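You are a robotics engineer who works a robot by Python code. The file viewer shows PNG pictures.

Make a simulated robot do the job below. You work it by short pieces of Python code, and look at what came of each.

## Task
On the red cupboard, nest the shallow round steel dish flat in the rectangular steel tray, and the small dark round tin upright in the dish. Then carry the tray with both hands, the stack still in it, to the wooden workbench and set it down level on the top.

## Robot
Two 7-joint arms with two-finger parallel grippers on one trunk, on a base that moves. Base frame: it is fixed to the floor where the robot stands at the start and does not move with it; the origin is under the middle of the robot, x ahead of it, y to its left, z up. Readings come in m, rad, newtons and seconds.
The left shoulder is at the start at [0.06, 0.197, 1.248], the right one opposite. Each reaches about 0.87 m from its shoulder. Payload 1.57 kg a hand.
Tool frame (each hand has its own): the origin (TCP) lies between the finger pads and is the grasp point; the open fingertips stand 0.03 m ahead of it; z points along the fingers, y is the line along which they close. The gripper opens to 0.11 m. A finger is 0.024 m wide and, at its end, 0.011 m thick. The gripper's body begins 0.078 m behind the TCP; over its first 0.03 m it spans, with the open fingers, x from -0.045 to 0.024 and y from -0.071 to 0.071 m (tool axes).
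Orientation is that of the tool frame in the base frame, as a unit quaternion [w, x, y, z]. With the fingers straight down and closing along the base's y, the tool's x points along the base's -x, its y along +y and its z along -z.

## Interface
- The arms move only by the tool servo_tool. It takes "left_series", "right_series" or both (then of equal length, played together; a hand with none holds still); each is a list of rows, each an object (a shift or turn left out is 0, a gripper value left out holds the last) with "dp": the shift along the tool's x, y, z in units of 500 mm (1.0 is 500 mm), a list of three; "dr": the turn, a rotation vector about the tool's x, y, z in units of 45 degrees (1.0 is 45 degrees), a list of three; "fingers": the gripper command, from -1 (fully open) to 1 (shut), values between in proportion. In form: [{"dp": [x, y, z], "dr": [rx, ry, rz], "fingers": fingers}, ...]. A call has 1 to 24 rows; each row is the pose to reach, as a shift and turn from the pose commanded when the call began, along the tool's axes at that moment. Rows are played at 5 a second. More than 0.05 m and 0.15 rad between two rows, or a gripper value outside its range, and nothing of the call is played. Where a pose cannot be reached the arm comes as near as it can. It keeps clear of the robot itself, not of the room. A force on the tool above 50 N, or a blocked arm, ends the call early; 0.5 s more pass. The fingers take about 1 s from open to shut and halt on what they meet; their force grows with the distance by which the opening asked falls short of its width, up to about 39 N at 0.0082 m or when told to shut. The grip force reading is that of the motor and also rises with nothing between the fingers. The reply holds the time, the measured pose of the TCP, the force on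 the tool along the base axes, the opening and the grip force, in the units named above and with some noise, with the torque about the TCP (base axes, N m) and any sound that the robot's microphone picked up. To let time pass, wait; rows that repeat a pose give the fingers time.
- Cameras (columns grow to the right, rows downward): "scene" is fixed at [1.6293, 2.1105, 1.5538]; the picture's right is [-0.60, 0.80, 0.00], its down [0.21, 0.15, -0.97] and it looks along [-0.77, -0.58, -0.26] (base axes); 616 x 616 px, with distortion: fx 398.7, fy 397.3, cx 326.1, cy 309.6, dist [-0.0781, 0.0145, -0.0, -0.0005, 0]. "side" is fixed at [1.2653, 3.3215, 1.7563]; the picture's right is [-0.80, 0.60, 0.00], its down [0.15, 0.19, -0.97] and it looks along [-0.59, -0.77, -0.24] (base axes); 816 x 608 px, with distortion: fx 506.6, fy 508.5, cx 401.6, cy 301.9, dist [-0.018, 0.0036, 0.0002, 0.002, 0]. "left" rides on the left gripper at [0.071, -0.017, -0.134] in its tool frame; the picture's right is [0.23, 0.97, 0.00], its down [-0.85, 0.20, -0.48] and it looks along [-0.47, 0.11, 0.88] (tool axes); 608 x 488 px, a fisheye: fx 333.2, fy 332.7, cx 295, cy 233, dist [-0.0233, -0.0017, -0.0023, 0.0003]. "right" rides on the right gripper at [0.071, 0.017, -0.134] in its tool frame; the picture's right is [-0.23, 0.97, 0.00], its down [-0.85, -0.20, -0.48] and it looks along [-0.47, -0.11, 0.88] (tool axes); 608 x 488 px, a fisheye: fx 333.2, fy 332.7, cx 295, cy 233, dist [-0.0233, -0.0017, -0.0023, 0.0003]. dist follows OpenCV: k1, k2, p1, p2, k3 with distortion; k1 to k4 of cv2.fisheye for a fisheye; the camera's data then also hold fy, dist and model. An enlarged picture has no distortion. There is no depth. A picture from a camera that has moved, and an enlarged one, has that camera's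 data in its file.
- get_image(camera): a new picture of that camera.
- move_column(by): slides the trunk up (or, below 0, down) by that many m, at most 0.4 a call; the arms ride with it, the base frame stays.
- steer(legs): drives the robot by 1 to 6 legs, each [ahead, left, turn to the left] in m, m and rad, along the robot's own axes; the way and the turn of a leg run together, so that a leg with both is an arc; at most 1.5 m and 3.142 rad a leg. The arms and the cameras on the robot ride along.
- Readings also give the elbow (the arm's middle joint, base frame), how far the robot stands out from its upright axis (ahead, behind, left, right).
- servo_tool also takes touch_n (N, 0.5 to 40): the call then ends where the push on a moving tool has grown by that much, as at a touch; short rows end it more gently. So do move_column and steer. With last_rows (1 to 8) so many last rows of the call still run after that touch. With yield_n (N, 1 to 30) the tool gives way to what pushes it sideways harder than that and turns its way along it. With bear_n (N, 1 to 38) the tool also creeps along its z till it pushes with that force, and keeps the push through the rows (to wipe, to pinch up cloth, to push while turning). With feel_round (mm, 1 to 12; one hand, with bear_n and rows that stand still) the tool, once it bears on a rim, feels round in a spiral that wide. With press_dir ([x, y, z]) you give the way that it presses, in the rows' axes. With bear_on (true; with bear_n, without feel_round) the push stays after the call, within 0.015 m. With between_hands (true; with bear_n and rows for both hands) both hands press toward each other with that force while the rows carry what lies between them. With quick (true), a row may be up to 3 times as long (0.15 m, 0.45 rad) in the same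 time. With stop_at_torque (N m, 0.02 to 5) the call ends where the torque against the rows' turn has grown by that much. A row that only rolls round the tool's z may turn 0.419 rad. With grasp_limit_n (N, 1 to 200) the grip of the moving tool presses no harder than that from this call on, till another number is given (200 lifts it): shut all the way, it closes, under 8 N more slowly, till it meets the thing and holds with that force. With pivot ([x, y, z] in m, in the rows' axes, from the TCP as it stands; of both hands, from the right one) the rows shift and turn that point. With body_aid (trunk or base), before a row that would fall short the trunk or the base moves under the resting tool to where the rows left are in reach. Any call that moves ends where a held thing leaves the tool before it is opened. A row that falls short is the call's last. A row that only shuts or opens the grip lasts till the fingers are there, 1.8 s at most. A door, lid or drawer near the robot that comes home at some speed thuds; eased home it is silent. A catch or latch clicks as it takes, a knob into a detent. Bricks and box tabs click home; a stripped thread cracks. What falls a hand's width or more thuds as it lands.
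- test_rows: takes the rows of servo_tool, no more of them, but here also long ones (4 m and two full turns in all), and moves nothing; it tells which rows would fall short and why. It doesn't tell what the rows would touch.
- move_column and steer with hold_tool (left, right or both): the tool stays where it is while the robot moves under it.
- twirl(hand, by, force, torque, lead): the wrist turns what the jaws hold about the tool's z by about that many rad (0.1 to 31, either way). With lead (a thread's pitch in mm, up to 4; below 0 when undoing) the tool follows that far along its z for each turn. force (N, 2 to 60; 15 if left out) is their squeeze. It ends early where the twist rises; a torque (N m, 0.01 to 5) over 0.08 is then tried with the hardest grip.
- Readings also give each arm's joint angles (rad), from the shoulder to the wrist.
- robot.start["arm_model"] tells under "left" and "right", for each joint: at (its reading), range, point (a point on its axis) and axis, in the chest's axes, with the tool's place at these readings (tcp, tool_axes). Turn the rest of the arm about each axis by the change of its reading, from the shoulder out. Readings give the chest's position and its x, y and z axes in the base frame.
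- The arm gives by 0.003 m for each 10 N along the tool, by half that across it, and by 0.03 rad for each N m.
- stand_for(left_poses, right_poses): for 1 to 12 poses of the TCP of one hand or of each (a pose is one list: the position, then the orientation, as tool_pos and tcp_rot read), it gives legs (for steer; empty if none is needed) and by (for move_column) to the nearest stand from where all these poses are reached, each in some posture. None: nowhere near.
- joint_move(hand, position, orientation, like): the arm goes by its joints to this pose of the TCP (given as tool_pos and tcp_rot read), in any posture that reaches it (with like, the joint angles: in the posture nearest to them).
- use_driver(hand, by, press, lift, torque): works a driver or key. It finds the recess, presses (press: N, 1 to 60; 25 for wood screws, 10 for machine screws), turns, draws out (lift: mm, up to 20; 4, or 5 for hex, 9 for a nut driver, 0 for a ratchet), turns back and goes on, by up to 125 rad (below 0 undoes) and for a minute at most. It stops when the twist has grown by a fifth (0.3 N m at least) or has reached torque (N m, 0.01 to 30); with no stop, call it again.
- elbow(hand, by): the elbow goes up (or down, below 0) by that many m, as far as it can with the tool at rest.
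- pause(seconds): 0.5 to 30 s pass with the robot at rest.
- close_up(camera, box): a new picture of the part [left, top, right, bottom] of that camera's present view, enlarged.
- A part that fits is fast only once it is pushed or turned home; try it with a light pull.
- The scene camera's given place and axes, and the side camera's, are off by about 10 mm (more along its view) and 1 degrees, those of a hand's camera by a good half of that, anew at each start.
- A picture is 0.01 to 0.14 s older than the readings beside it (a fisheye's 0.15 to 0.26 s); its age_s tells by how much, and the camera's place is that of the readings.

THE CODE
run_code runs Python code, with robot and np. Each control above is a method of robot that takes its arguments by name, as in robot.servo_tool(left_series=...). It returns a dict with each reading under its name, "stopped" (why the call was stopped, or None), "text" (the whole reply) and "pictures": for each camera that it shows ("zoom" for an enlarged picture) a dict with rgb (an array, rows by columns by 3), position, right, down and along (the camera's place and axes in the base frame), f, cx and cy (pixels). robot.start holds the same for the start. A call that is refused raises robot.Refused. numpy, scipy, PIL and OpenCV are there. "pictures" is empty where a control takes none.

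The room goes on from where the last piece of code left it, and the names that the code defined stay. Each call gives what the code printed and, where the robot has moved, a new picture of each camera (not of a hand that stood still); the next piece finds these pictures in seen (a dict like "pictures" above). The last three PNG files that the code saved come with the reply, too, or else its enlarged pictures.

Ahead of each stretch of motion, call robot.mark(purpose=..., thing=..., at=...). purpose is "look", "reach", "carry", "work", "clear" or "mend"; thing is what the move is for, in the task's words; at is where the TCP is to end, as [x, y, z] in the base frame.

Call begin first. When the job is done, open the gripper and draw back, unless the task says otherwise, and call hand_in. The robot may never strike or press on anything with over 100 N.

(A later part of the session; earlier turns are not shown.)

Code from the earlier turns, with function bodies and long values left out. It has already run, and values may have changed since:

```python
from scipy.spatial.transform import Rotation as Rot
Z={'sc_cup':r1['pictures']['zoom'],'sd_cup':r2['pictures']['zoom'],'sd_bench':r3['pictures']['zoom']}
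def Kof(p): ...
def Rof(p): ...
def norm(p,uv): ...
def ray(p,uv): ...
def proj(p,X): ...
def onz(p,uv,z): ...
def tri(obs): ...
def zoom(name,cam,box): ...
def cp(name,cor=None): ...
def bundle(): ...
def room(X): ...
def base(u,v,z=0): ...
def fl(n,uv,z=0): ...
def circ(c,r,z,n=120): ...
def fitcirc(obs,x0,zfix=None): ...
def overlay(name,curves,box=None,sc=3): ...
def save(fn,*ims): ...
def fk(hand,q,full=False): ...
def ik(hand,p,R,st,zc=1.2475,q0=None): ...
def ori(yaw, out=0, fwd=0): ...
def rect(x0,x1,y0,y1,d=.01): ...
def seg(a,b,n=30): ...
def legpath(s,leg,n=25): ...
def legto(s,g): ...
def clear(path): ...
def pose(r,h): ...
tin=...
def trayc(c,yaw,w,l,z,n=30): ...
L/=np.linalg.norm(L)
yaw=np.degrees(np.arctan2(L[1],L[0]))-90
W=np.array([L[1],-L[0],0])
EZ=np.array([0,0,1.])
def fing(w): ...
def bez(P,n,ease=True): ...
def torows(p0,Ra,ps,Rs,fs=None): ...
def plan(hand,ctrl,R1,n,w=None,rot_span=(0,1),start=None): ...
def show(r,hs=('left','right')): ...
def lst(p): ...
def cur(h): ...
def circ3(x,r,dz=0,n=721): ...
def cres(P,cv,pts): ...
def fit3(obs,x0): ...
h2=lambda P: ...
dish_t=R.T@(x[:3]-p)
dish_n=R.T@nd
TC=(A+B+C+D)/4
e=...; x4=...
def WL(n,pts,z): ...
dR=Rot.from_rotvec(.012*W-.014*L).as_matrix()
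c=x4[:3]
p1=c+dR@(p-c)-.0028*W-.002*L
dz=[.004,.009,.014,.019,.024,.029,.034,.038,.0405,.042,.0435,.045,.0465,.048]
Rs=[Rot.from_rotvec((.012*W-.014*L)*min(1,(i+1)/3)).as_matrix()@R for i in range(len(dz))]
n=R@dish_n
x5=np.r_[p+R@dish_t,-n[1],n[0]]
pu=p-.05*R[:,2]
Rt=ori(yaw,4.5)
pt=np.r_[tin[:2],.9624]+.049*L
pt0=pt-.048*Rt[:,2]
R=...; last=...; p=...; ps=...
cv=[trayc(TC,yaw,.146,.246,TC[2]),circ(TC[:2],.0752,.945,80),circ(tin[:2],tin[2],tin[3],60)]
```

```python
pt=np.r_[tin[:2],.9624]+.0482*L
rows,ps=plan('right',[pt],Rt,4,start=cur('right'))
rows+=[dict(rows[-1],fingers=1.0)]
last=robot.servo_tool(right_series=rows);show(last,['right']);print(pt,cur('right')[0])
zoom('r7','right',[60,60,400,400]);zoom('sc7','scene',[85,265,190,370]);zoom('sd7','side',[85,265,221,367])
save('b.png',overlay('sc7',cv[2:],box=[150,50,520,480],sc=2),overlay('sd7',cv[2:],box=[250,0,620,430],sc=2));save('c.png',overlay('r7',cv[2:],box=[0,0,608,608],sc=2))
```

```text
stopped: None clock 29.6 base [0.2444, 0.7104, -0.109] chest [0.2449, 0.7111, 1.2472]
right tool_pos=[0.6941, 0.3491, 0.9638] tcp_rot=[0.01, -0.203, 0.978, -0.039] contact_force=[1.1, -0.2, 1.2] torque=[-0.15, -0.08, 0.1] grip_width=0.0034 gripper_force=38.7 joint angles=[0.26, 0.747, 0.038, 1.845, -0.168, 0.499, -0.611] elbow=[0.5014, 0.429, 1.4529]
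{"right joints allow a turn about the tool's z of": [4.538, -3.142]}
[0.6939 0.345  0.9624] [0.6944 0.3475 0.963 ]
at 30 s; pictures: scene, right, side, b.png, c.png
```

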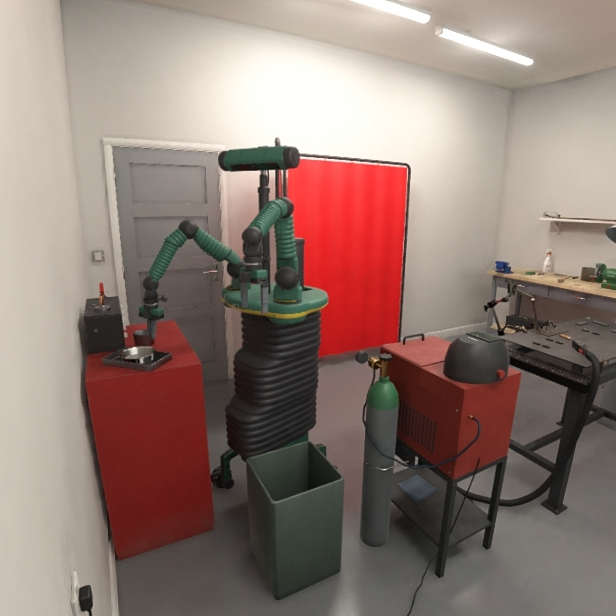

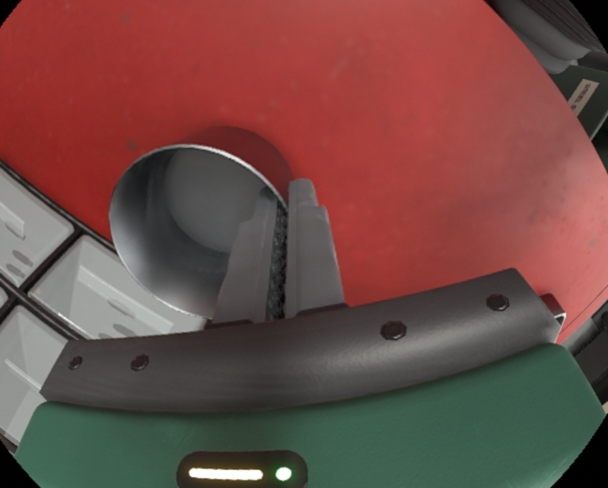

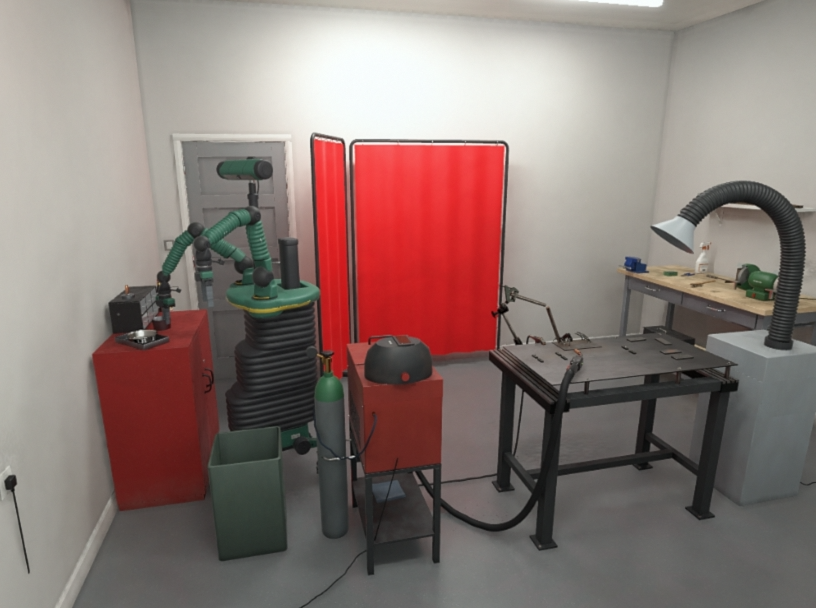

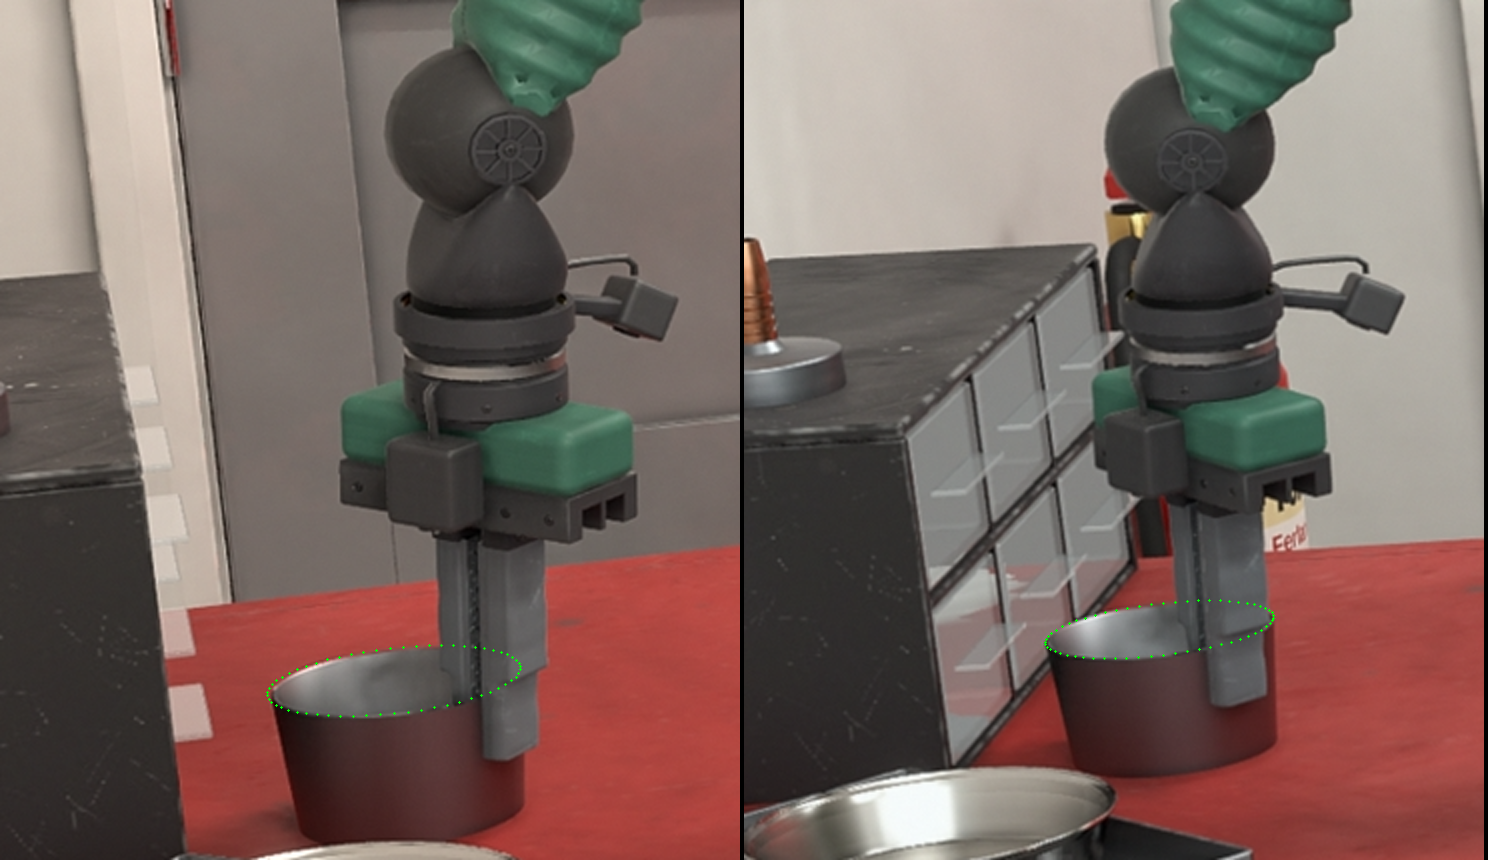

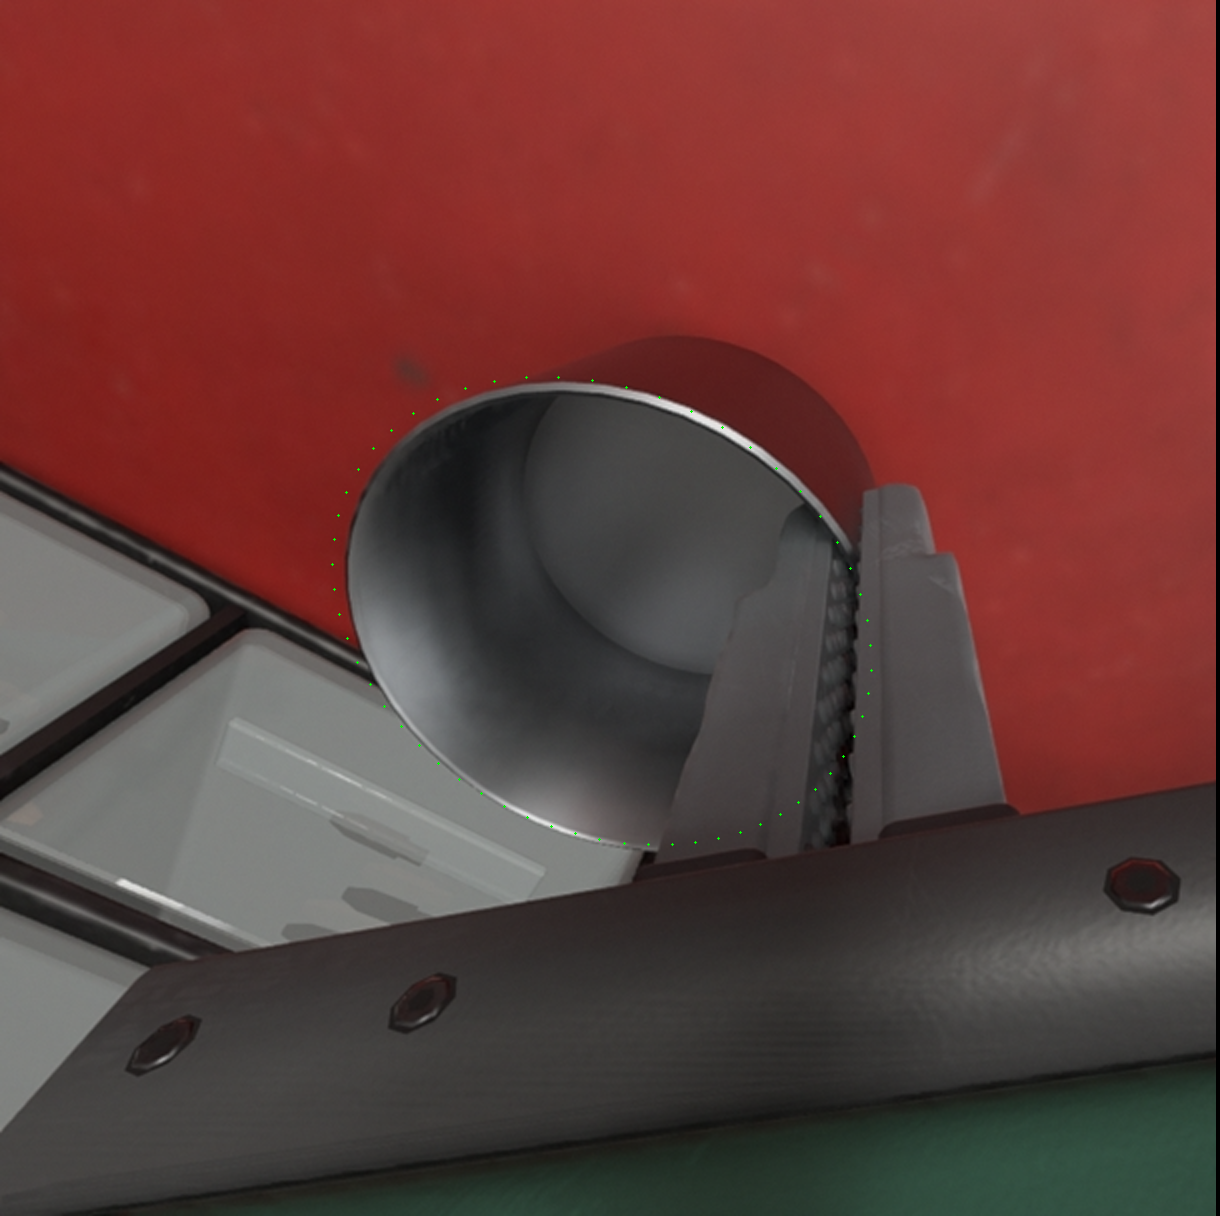

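```python
p,R=cur('right');tc=np.r_[tin[:2],.9605]+.002*L+.001*W;off=tc-p;tin_t=R.T@off
DC=np.r_[.8543,.5068,0]
ctrl=[base(.52,.56,.9605+.11),base(.52,.68,.9605+.10),DC+EZ*(.9605+.14),DC+EZ*(.9605+.08),DC+EZ*(.9605+.028)]
R1=ori(yaw,5)
rows,ps=plan('right',[c-off for c in ctrl],R1,17,start=(p,R));cen=ps+off
for c in cen: print(room(c),'dist to dish',round(np.hypot(*(c-DC)[:2]),3),'bottom',round(c[2]-.0605,3))
ok=all((c[2]-.0605>.96) or np.hypot(*(c-DC)[:2])>.15 or np.hypot(*(c-DC)[:2])<.012 for c in cen);print(ok)
if ok:
    robot.mark(purpose='carry',thing='small dark round tin',at=lst(DC+EZ*.9755-off))
    last=robot.servo_tool(right_series=rows);show(last,['right']);print(ps[-1],cur('right')[0])
    zoom('r8','right',[60,60,400,400]);zoom('sc8','scene',[85,285,190,390]);zoom('sd8','side',[85,275,221,377]);zoom('l8','left',[0,135,170,305])
    p,R=cur('right');c=p+R@tin_t;print(c)
    cv=[circ(DC[:2],.0752,.945,80),circ(c[:2],tin[2],c[2],60)]
    save('b.png',overlay('sc8',cv,sc=3),overlay('sd8',cv,sc=3));save('c.png',overlay('l8',cv,box=[0,0,608,608],sc=1),overlay('r8',cv,box=[0,0,608,608],sc=1))
```

```text
[0.5335 0.5614 0.9662] dist to dish 0.248 bottom 0.906
[0.532  0.5624 0.9779] dist to dish 0.247 bottom 0.917
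[0.5299 0.567  0.9952] dist to dish 0.243 bottom 0.935
[0.5282 0.5791 1.0159] dist to dish 0.232 bottom 0.955
[0.5283 0.5986 1.0333] dist to dish 0.213 bottom 0.973
[0.5304 0.6215 1.0458] dist to dish 0.19 bottom 0.985
[0.5341 0.6459 1.0546] dist to dish 0.166 bottom 0.994
[0.5391 0.6709 1.0608] dist to dish 0.14 bottom 1.0
[0.5453 0.6962 1.0646] dist to dish 0.115 bottom 1.004
[0.5523 0.7214 1.0661] dist to dish 0.088 bottom 1.006
[0.5602 0.7463 1.0646] dist to dish 0.062 bottom 1.004
[0.5687 0.7704 1.0587] dist to dish 0.037 bottom 0.998
[0.5768 0.7908 1.0448] dist to dish 0.015 bottom 0.984
[0.5814 0.8015 1.0239] dist to dish 0.003 bottom 0.963
[0.5826 0.804  1.0061] dist to dish 0.0 bottom 0.946
[0.5828 0.8044 0.9942] dist to dish 0.0 bottom 0.934
[0.5828 0.8044 0.9885] dist to dish 0.0 bottom 0.928
True
stopped: stopped in row 8 (right hand): the held thing left the tool; the commanded pose is now the measured one clock 31.5 base [0.2444, 0.7104, -0.109] chest [0.2446, 0.7113, 1.2469]
right tool_pos=[0.734, 0.4298, 1.0575] tcp_rot=[0.007, -0.202, 0.979, -0.037] contact_force=[0.4, 0.4, 0.6] torque=[-0.02, 0.04, 0.01] grip_width=0.0002 gripper_force=27.6 joint angles=[0.079, 0.581, 0.07, 1.751, -0.147, 0.777, -0.438] elbow=[0.4762, 0.4726, 1.4866]
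{"right joints allow a turn about the tool's z of": [3.665, -3.142], 'stopped in row 8 (right hand)': 'the held thing left the tool; the commanded pose is now the measured one'}
[0.8355 0.5513 0.991 ] [0.7342 0.43   1.0566]
[0.7529 0.3854 1.0539]
at 31 s; pictures: scene, right, side, b.png, c.png
```

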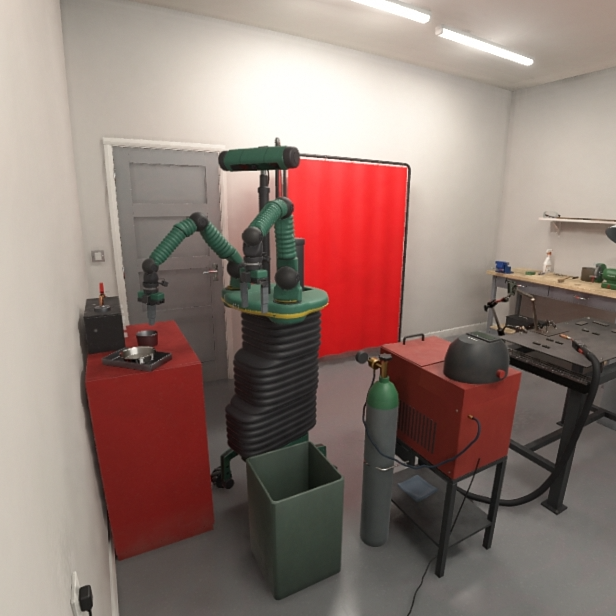

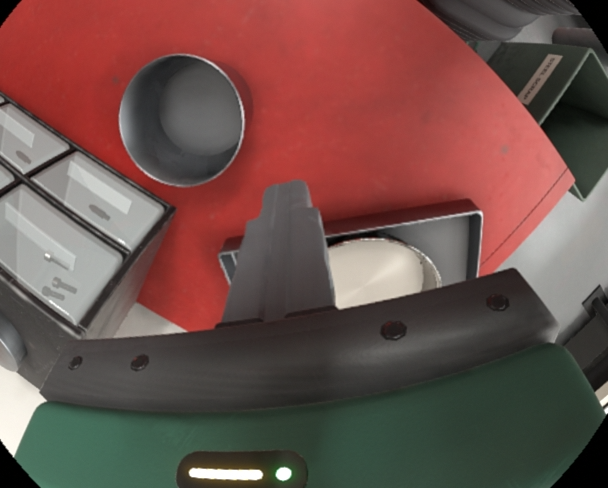

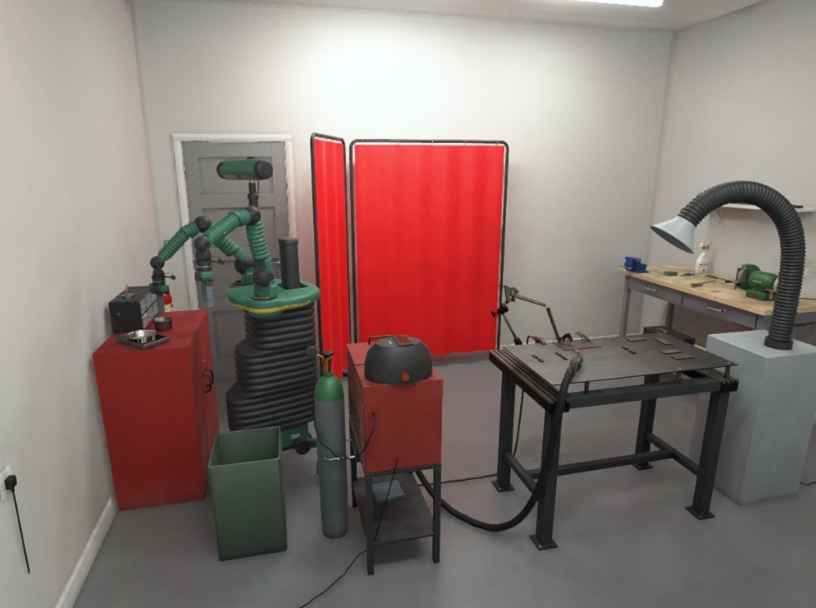

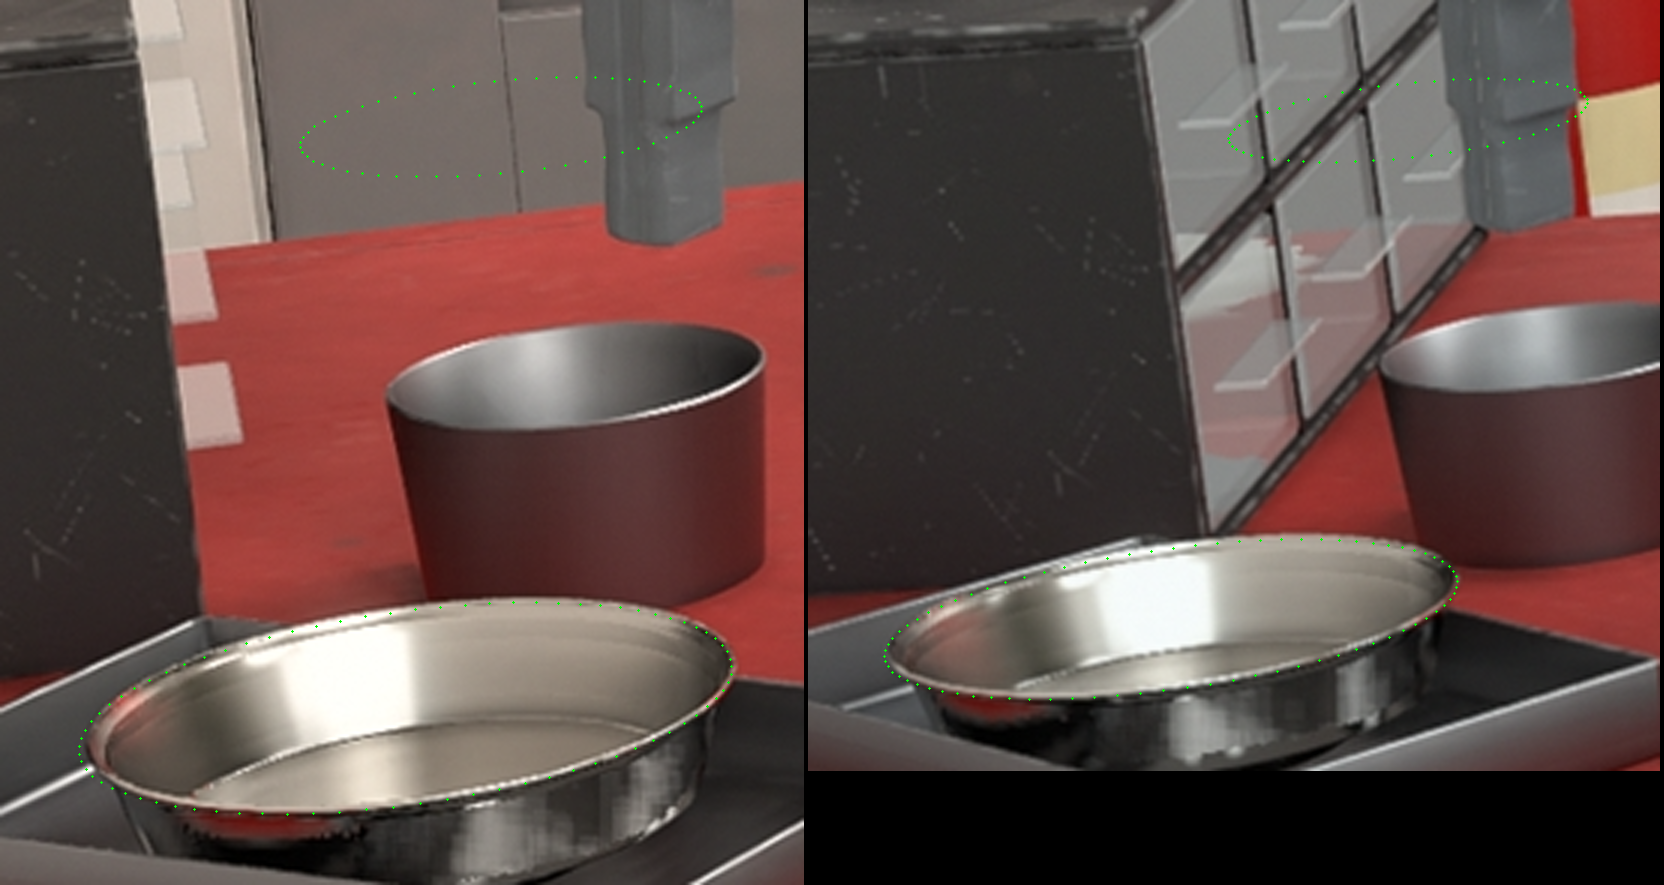

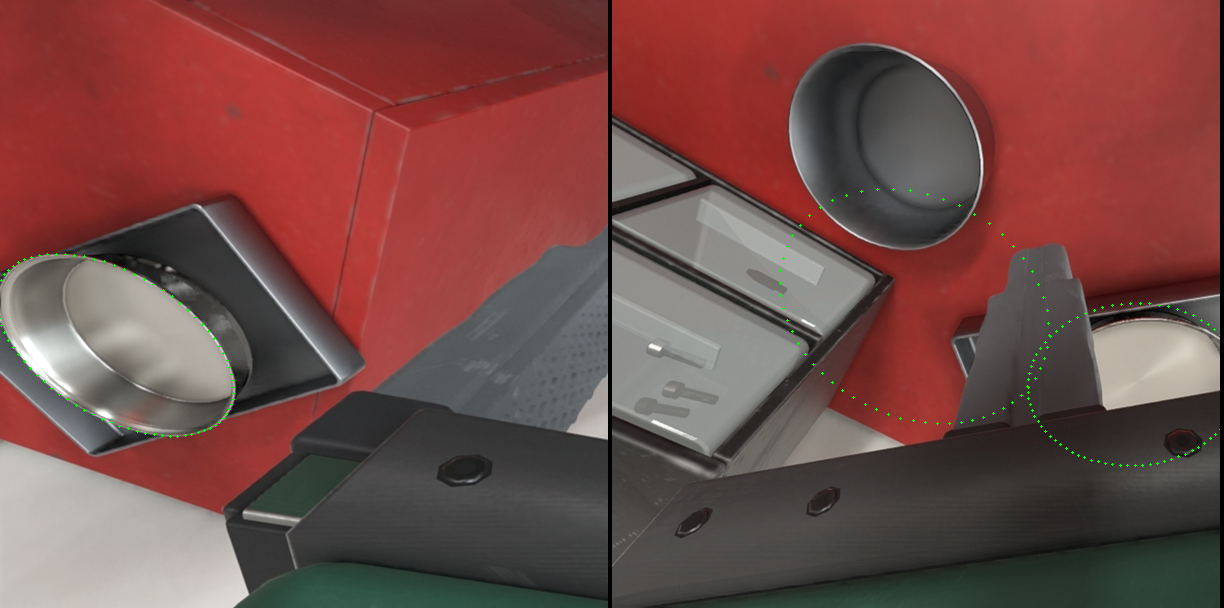

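```python
print(last['text'])
tin2,e=fitcirc({'r8':[(x-612,y) for x,y in[(789,125),(868,43),(984,168),(912,249),(812,66),(945,80),(830,212),(965,226)]]},tin,zfix=.9605);print(tin2,e,room(np.r_[tin2[:2],0]),(tin2[:2]-tin[:2])@W[:2],(tin2[:2]-tin[:2])@L[:2])
zoom('r8b','right',[105,40,265,200]);zoom('sc8b','scene',[80,275,185,380]);zoom('sd8b','side',[95,265,215,365]);
```

```text
clock: 31.5
left_tool_pos: [0.6443, 1.0277, 1.2117]
left_tcp_rot: [0.0, 0.056, 0.998, -0.001]
left_contact_force: [1.1, 0.0, 0.0]
left_torque: [-0.05, -0.01, -0.02]
left_grip_width: 0.11
left_gripper_force: 0.1
left_joint angles: [0.435, 0.038, -0.059, 1.976, 0.003, 1.127, -0.496]
left_elbow: [0.37, 0.9192, 1.5575]
right_tool_pos: [0.734, 0.4298, 1.0575]
right_tcp_rot: [0.007, -0.202, 0.979, -0.037]
right_contact_force: [0.4, 0.4, 0.6]
right_torque: [-0.02, 0.04, 0.01]
right_grip_width: 0.0002
right_gripper_force: 27.6
right_joint angles: [0.079, 0.581, 0.07, 1.751, -0.147, 0.777, -0.438]
right_elbow: [0.4762, 0.4726, 1.4866]
right joints allow a turn about the tool's z of: [3.665, -3.142]
trunk travel left (down, up): [-0.743, 0.247]
robot x, y, heading: [0.2444, 0.7104, -0.109]
stands out: [0.566, 0.33, 0.431, 0.308]
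chest position: [0.2446, 0.7113, 1.2469]
chest axes: [[0.9937, -0.1122, -0.0021], [0.1122, 0.9937, -0.001], [0.0022, 0.0007, 1.0]]
stopped in row 8 (right hand): the held thing left the tool; the commanded pose is now the measured one
[0.7189 0.3376 0.0504 0.9605] [ 1.3  0.3 -0.1 -0.2  0.2 -1.4 -2.3  1.7 -0. ] [0.5257 0.5953 0.    ] 0.019976486511421716 0.03148174577265928
at 31 s; pictures: 095_zoom.png, 096_zoom.png, 097_zoom.png
```

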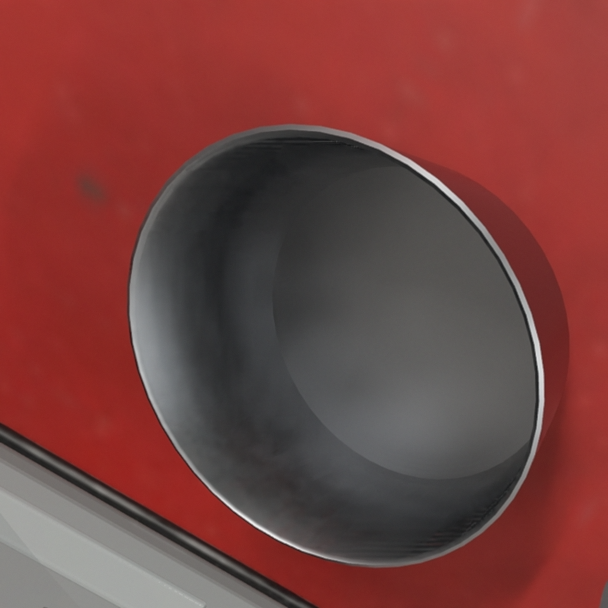

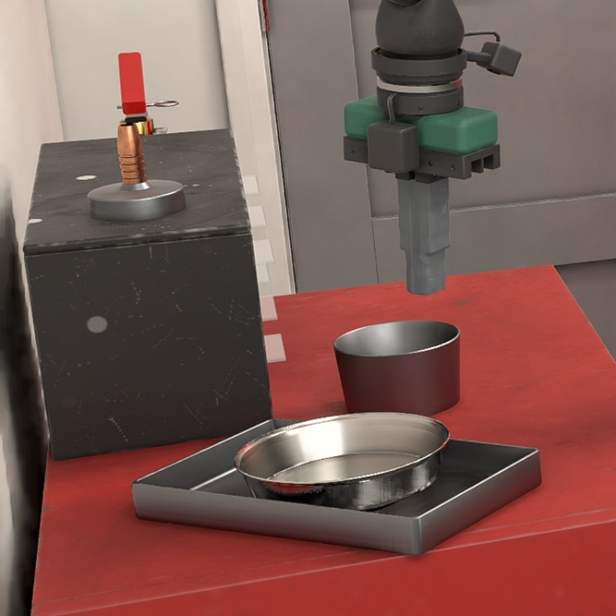

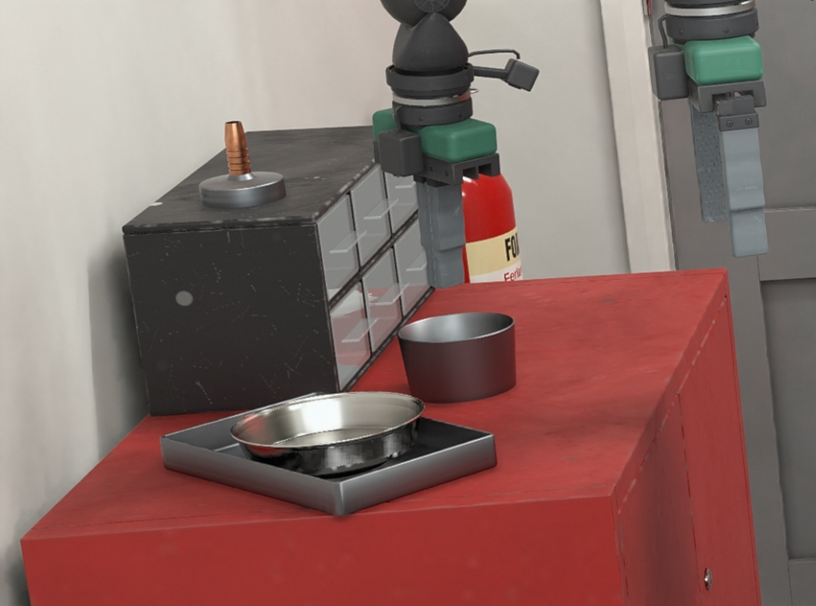

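```python
tin2,e=fitcirc({'r8b':[(128,300),(290,124),(545,400),(365,568),(180,168),(440,182),(200,478),(490,520)],'sc8b':[(334,345),(461,331),(398,321),(398,355)],'sd8b':[(397,333),(516,320),(456,312),(456,342)]},tin2);print(tin2,e)
Rt=ori(2);pt=np.r_[tin2[:2],.9595];pt0=pt+.05*EZ
robot.mark(purpose='mend',thing='small dark round tin',at=lst(pt))
p,R=cur('right');rows,ps=plan('right',[pt0+.04*EZ,pt0],Rt,9,w=.11,start=(p,R))
last=robot.servo_tool(right_series=rows);show(last,['right']);print(pt0,cur('right')[0])
zoom('r9','right',[150,80,450,380])
p,R=cur('right');w=last['right_grip_width']
fp=[np.linspace(p+R@[.012,s*w/2,p[2]-.9605],p+R@[-.012,s*w/2,p[2]-.9605],10) for s in(1,-1)]+[np.linspace(p+R@[.012,s*w/2,.03],p+R@[-.012,s*w/2,.03],10) for s in(1,-1)]
save('a.png',overlay('r9',[circ(tin2[:2],.0498,.9605,70)]+fp,box=[0,0,608,608],sc=2))
```

```text
[0.7179 0.338  0.0499 0.9633] [ 0.7 -0.9  1.   3.3 -0.4 -2.   0.5 -2.6 -4.7  4.2  0.5  0.  -5.1  7.8  1.5  1.4]
stopped: None clock 33.7 base [0.2444, 0.7104, -0.109] chest [0.2456, 0.7123, 1.2477]
right tool_pos=[0.7172, 0.3375, 1.0091] tcp_rot=[-0.002, -0.016, 1.0, 0.002] contact_force=[-0.4, 0.1, 0.1] torque=[0.01, 0.04, -0.01] grip_width=0.1099 gripper_force=0.1 joint angles=[0.271, 0.726, 0.012, 1.67, -0.009, 0.747, -0.401] elbow=[0.4959, 0.4243, 1.4582]
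{"right joints allow a turn about the tool's z of": [4.014, -3.316]}
[0.7179 0.338  1.0095] [0.7173 0.3375 1.0085]
at 34 s; pictures: scene, right, side, a.png
```

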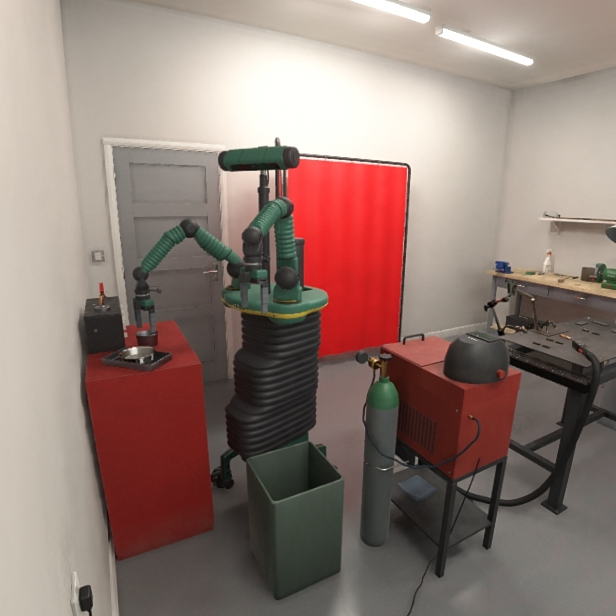

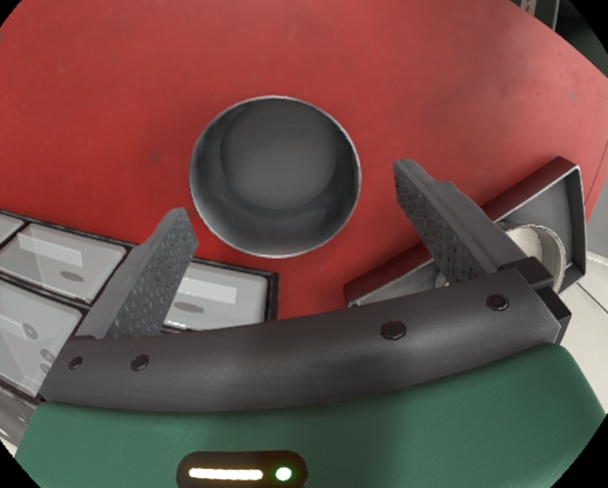

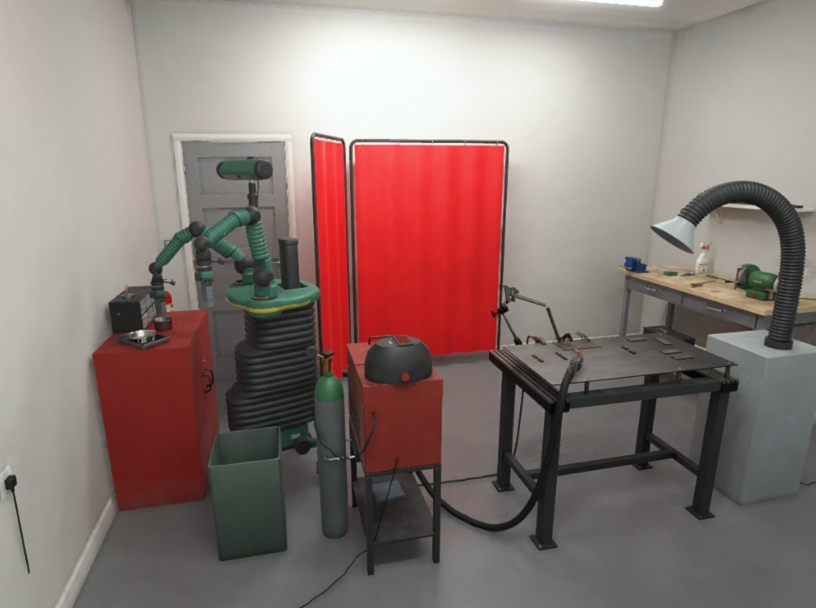

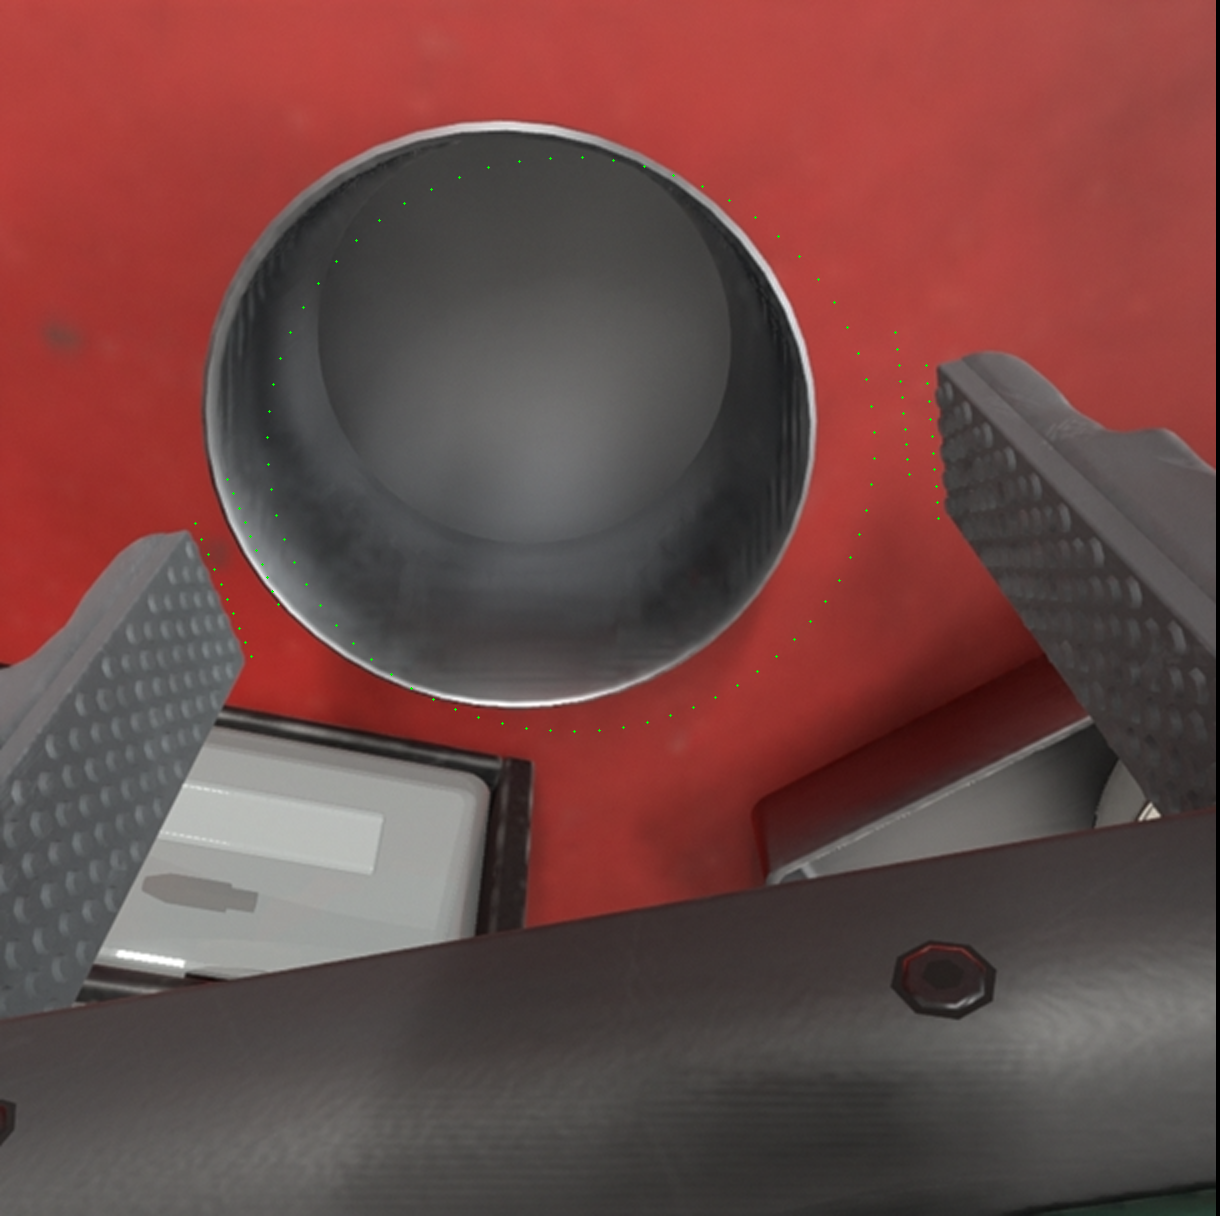

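```python
zoom('r9b','right',[150,80,450,380]);zoom('sc9','scene',[80,275,185,380]);zoom('sd9','side',[95,265,215,365])
print(np.abs(Z['r9b']['rgb'].astype(int)-Z['r9']['rgb']).mean())
tin3,e=fitcirc({'r9':h2([(500,121),(202,400),(817,420),(520,709),(290,204),(730,211),(290,622),(730,625)])},tin2,zfix=.9605);print(tin3,e)
cv=[circ(tin3[:2],.0498,.9605,70)]
save('a.png',overlay('r9b',cv,box=[0,0,608,608],sc=1),overlay('sc9',cv,box=[280,200,520,440],sc=2),overlay('sd9',cv,box=[340,190,580,430],sc=2))
```

```text
6.927912013792706
[0.7115 0.3294 0.0499 0.9605] [-0.3 -0.5 -0.4 -0.6 -0.8  1.6  2.1 -1.  -0. ]
at 34 s; pictures: a.png
```

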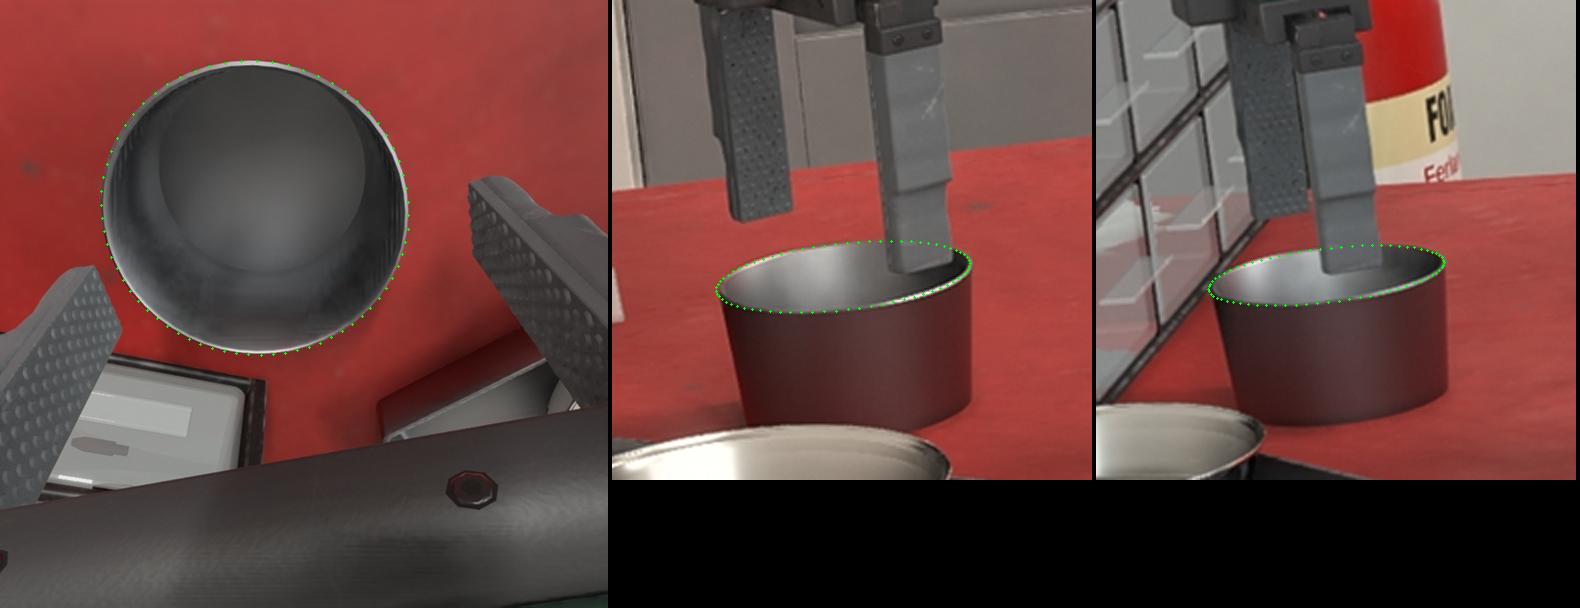

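```python
pt=np.r_[tin3[:2],.9585]
robot.mark(purpose='mend',thing='small dark round tin',at=lst(pt))
p,R=cur('right');ps=[np.r_[(p[:2]+pt[:2])/2,p[2]-.003],np.r_[pt[:2],p[2]-.008]]+[np.r_[pt[:2],z] for z in np.linspace(p[2]-.014,pt[2],5)]
last=robot.servo_tool(right_series=torows(p,R,ps,[Rt]*len(ps)),touch_n=5);show(last,['right'])
if last['stopped'] is None:
    last=robot.servo_tool(right_series=[{'fingers':1.0}]);show(last,['right'])
    p,R=cur('right');tin_t=R.T@(np.r_[tin3[:2],.9605]-p);tin_t[1]=0;print(tin_t)
    zoom('r10','right',[150,80,450,380])
    if .09<last['right_grip_width']<.104:
        robot.mark(purpose='carry',thing='small dark round tin',at=lst(DC+EZ*.9735))
        ps=[p+EZ*d for d in(.003,.008,.014,.02,.025)]
        last=robot.servo_tool(right_series=torows(p,R,ps,[R]*5));show(last,['right'])
        zoom('r11','right',[150,80,450,380]);zoom('sc11','scene',[80,275,185,380])
        save('a.png',Z['r10']['rgb'],Z['r11']['rgb'],Z['sc11']['rgb'])
```

```text
stopped: None clock 36.2 base [0.2444, 0.7104, -0.109] chest [0.2458, 0.7121, 1.2477]
right tool_pos=[0.7116, 0.3318, 0.9586] tcp_rot=[0.0, -0.017, 1.0, -0.002] contact_force=[0.3, 0.1, -0.1] torque=[-0.02, 0.01, -0.03] grip_width=0.1099 gripper_force=0.0 joint angles=[0.283, 0.827, 0.009, 1.682, -0.014, 0.628, -0.412] elbow=[0.512, 0.4142, 1.4332]
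{"right joints allow a turn about the tool's z of": [4.189, -3.316]}
stopped: None clock 37.2 base [0.2444, 0.7104, -0.109] chest [0.2454, 0.7123, 1.2477]
right tool_pos=[0.7115, 0.3311, 0.9591] tcp_rot=[0.001, -0.02, 1.0, -0.001] contact_force=[-0.7, 0.0, 0.9] torque=[-0.05, 0.08, -0.02] grip_width=0.0985 gripper_force=38.7 joint angles=[0.288, 0.826, 0.012, 1.682, -0.016, 0.628, -0.421] elbow=[0.5132, 0.4099, 1.4347]
{'left_mean force': [0.11, -0.24, -0.12], 'right_mean force': [-0.15, 0.1, 1.23], "right joints allow a turn about the tool's z of": [4.189, -3.316]}
[-0.0003  0.     -0.0016]
stopped: None clock 38.6 base [0.2444, 0.7104, -0.109] chest [0.2456, 0.7121, 1.2477]
right tool_pos=[0.7122, 0.3302, 0.9846] tcp_rot=[0.002, -0.02, 1.0, 0.001] contact_force=[0.5, -0.2, -1.5] torque=[0.02, 0.03, -0.01] grip_width=0.0985 gripper_force=38.8 joint angles=[0.293, 0.766, 0.016, 1.691, -0.014, 0.677, -0.426] elbow=[0.5005, 0.4123, 1.4457]
{"right joints allow a turn about the tool's z of": [4.189, -3.316]}
at 39 s; pictures: scene, right, side, a.png
```

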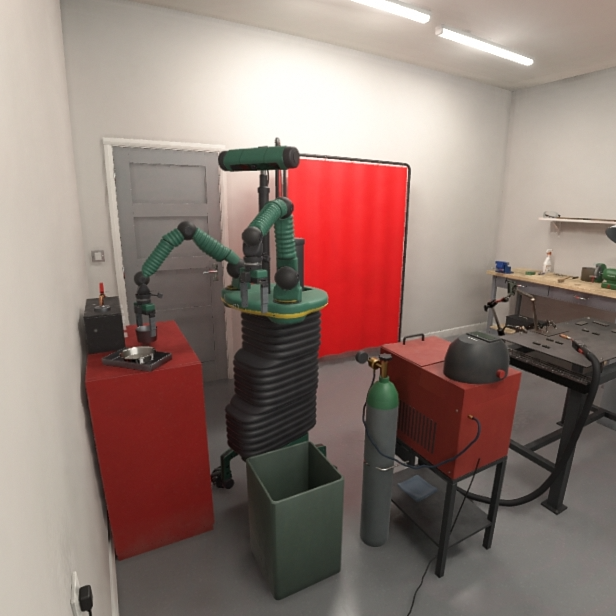

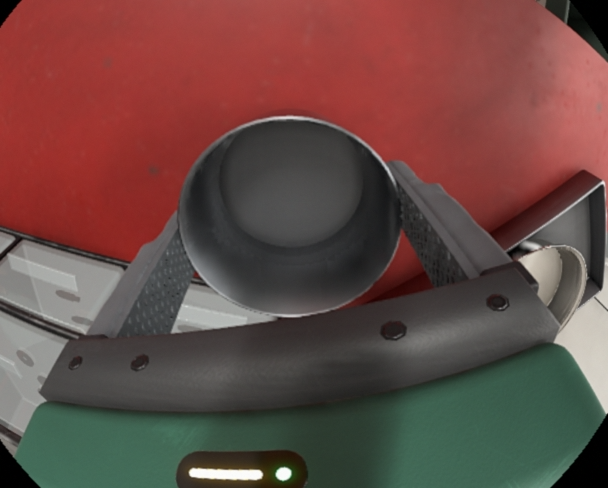

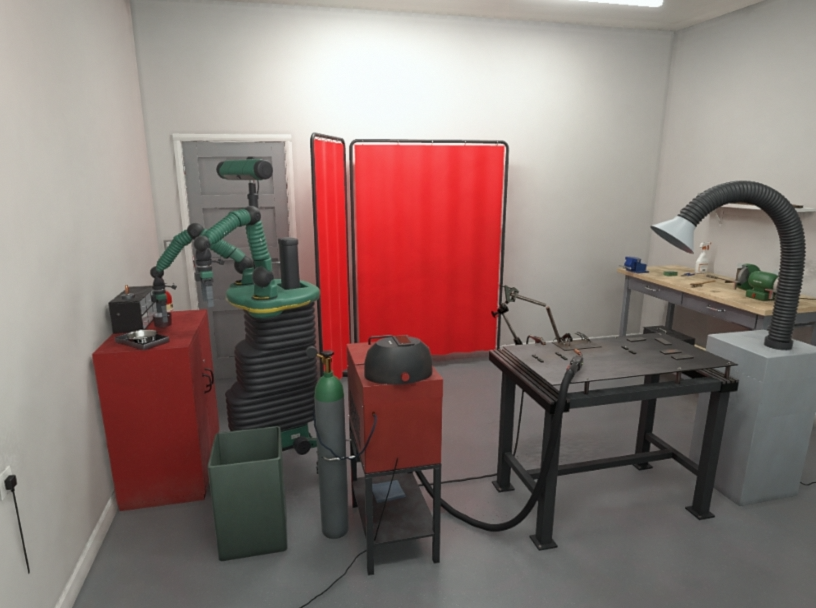

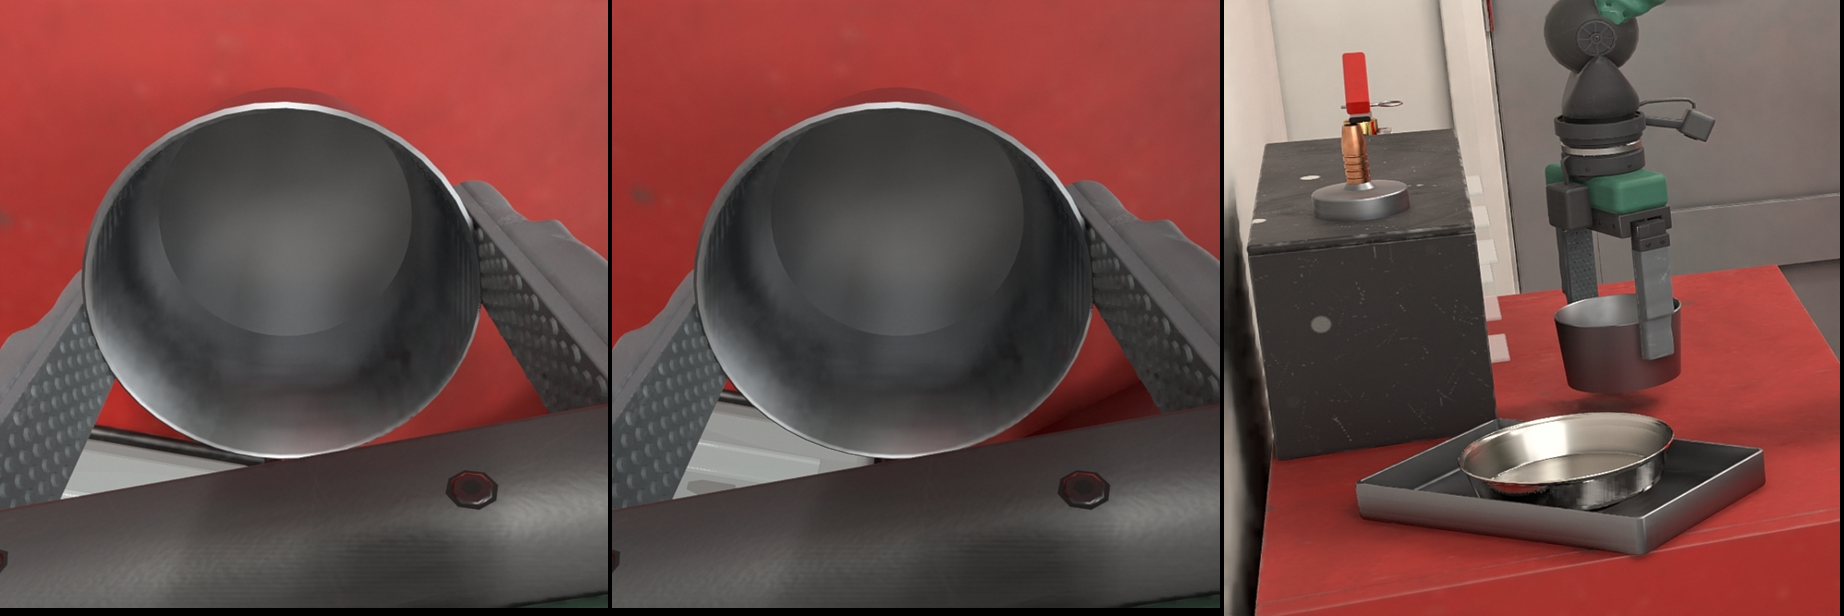

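```python
p,R=cur('right');R1=ori(yaw)
ctrl=[base(.52,.59,.959+.10),base(.53,.66,.959+.08),DC+EZ*(.959+.115),DC+EZ*(.959+.085),DC+EZ*(.959+.027)]
rows,ps=plan('right',ctrl,R1,17,start=(p,R),rot_span=(.25,.85))
for c in ps: print(room(c),'dist to dish',round(np.hypot(*(c-DC)[:2]),3),'bottom',round(c[2]-.059,3))
ok=all((c[2]-.059>.96) or np.hypot(*(c-DC)[:2])>.15 or np.hypot(*(c-DC)[:2])<.012 for c in ps);print(ok)
if ok:
    last=robot.servo_tool(right_series=rows);show(last,['right']);print(ps[-1],cur('right')[0])
    zoom('r12','right',[120,60,460,400]);zoom('sc12','scene',[85,285,190,390]);zoom('sd12','side',[85,275,221,377]);zoom('l12','left',[0,135,170,305])
    p,R=cur('right');c=p+R@tin_t;print(c)
    cv=[circ(DC[:2],.0752,.945,80),circ(c[:2],tin[2],c[2],60)]
    save('b.png',overlay('sc12',cv,sc=3),overlay('sd12',cv,sc=3));save('c.png',overlay('l12',cv,box=[0,0,608,608],sc=1),overlay('r12',cv,box=[0,0,608,608],sc=1))
```

```text
[0.5221 0.5853 0.9889] dist to dish 0.227 bottom 0.93
[0.522  0.5872 0.9988] dist to dish 0.226 bottom 0.94
[0.5225 0.5934 1.0127] dist to dish 0.219 bottom 0.954
[0.5249 0.6078 1.0268] dist to dish 0.205 bottom 0.968
[0.5292 0.6274 1.0363] dist to dish 0.185 bottom 0.977
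[0.5344 0.6482 1.0422] dist to dish 0.163 bottom 0.983
[0.54   0.6694 1.0462] dist to dish 0.142 bottom 0.987
[0.5461 0.6906 1.0488] dist to dish 0.12 bottom 0.99
[0.5524 0.7119 1.0502] dist to dish 0.097 bottom 0.991
[0.559  0.7331 1.0505] dist to dish 0.075 bottom 0.991
[0.5658 0.7543 1.049 ] dist to dish 0.053 bottom 0.99
[0.5726 0.7749 1.0445] dist to dish 0.031 bottom 0.986
[0.5788 0.7931 1.0338] dist to dish 0.012 bottom 0.975
[0.582  0.8023 1.0161] dist to dish 0.002 bottom 0.957
[0.5827 0.8042 1.0009] dist to dish 0.0 bottom 0.942
[0.5828 0.8044 0.9908] dist to dish 0.0 bottom 0.932
[0.5828 0.8044 0.986 ] dist to dish 0.0 bottom 0.927
True
stopped: None clock 42.9 base [0.2444, 0.7104, -0.109] chest [0.2453, 0.7125, 1.2474]
right tool_pos=[0.8537, 0.5077, 0.9869] tcp_rot=[-0.001, -0.201, 0.98, -0.002] contact_force=[-0.1, 0.7, -1.6] torque=[-0.02, 0.0, -0.02] grip_width=0.0985 gripper_force=38.1 joint angles=[-0.063, 1.075, 0.098, 1.051, -0.106, 1.019, -0.351] elbow=[0.5709, 0.4986, 1.3657]
{"right joints allow a turn about the tool's z of": [3.665, -2.967]}
[0.8543 0.5068 0.986 ] [0.8541 0.5075 0.9874]
[0.8543 0.5076 0.989 ]
at 43 s; pictures: scene, right, side, b.png, c.png
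```

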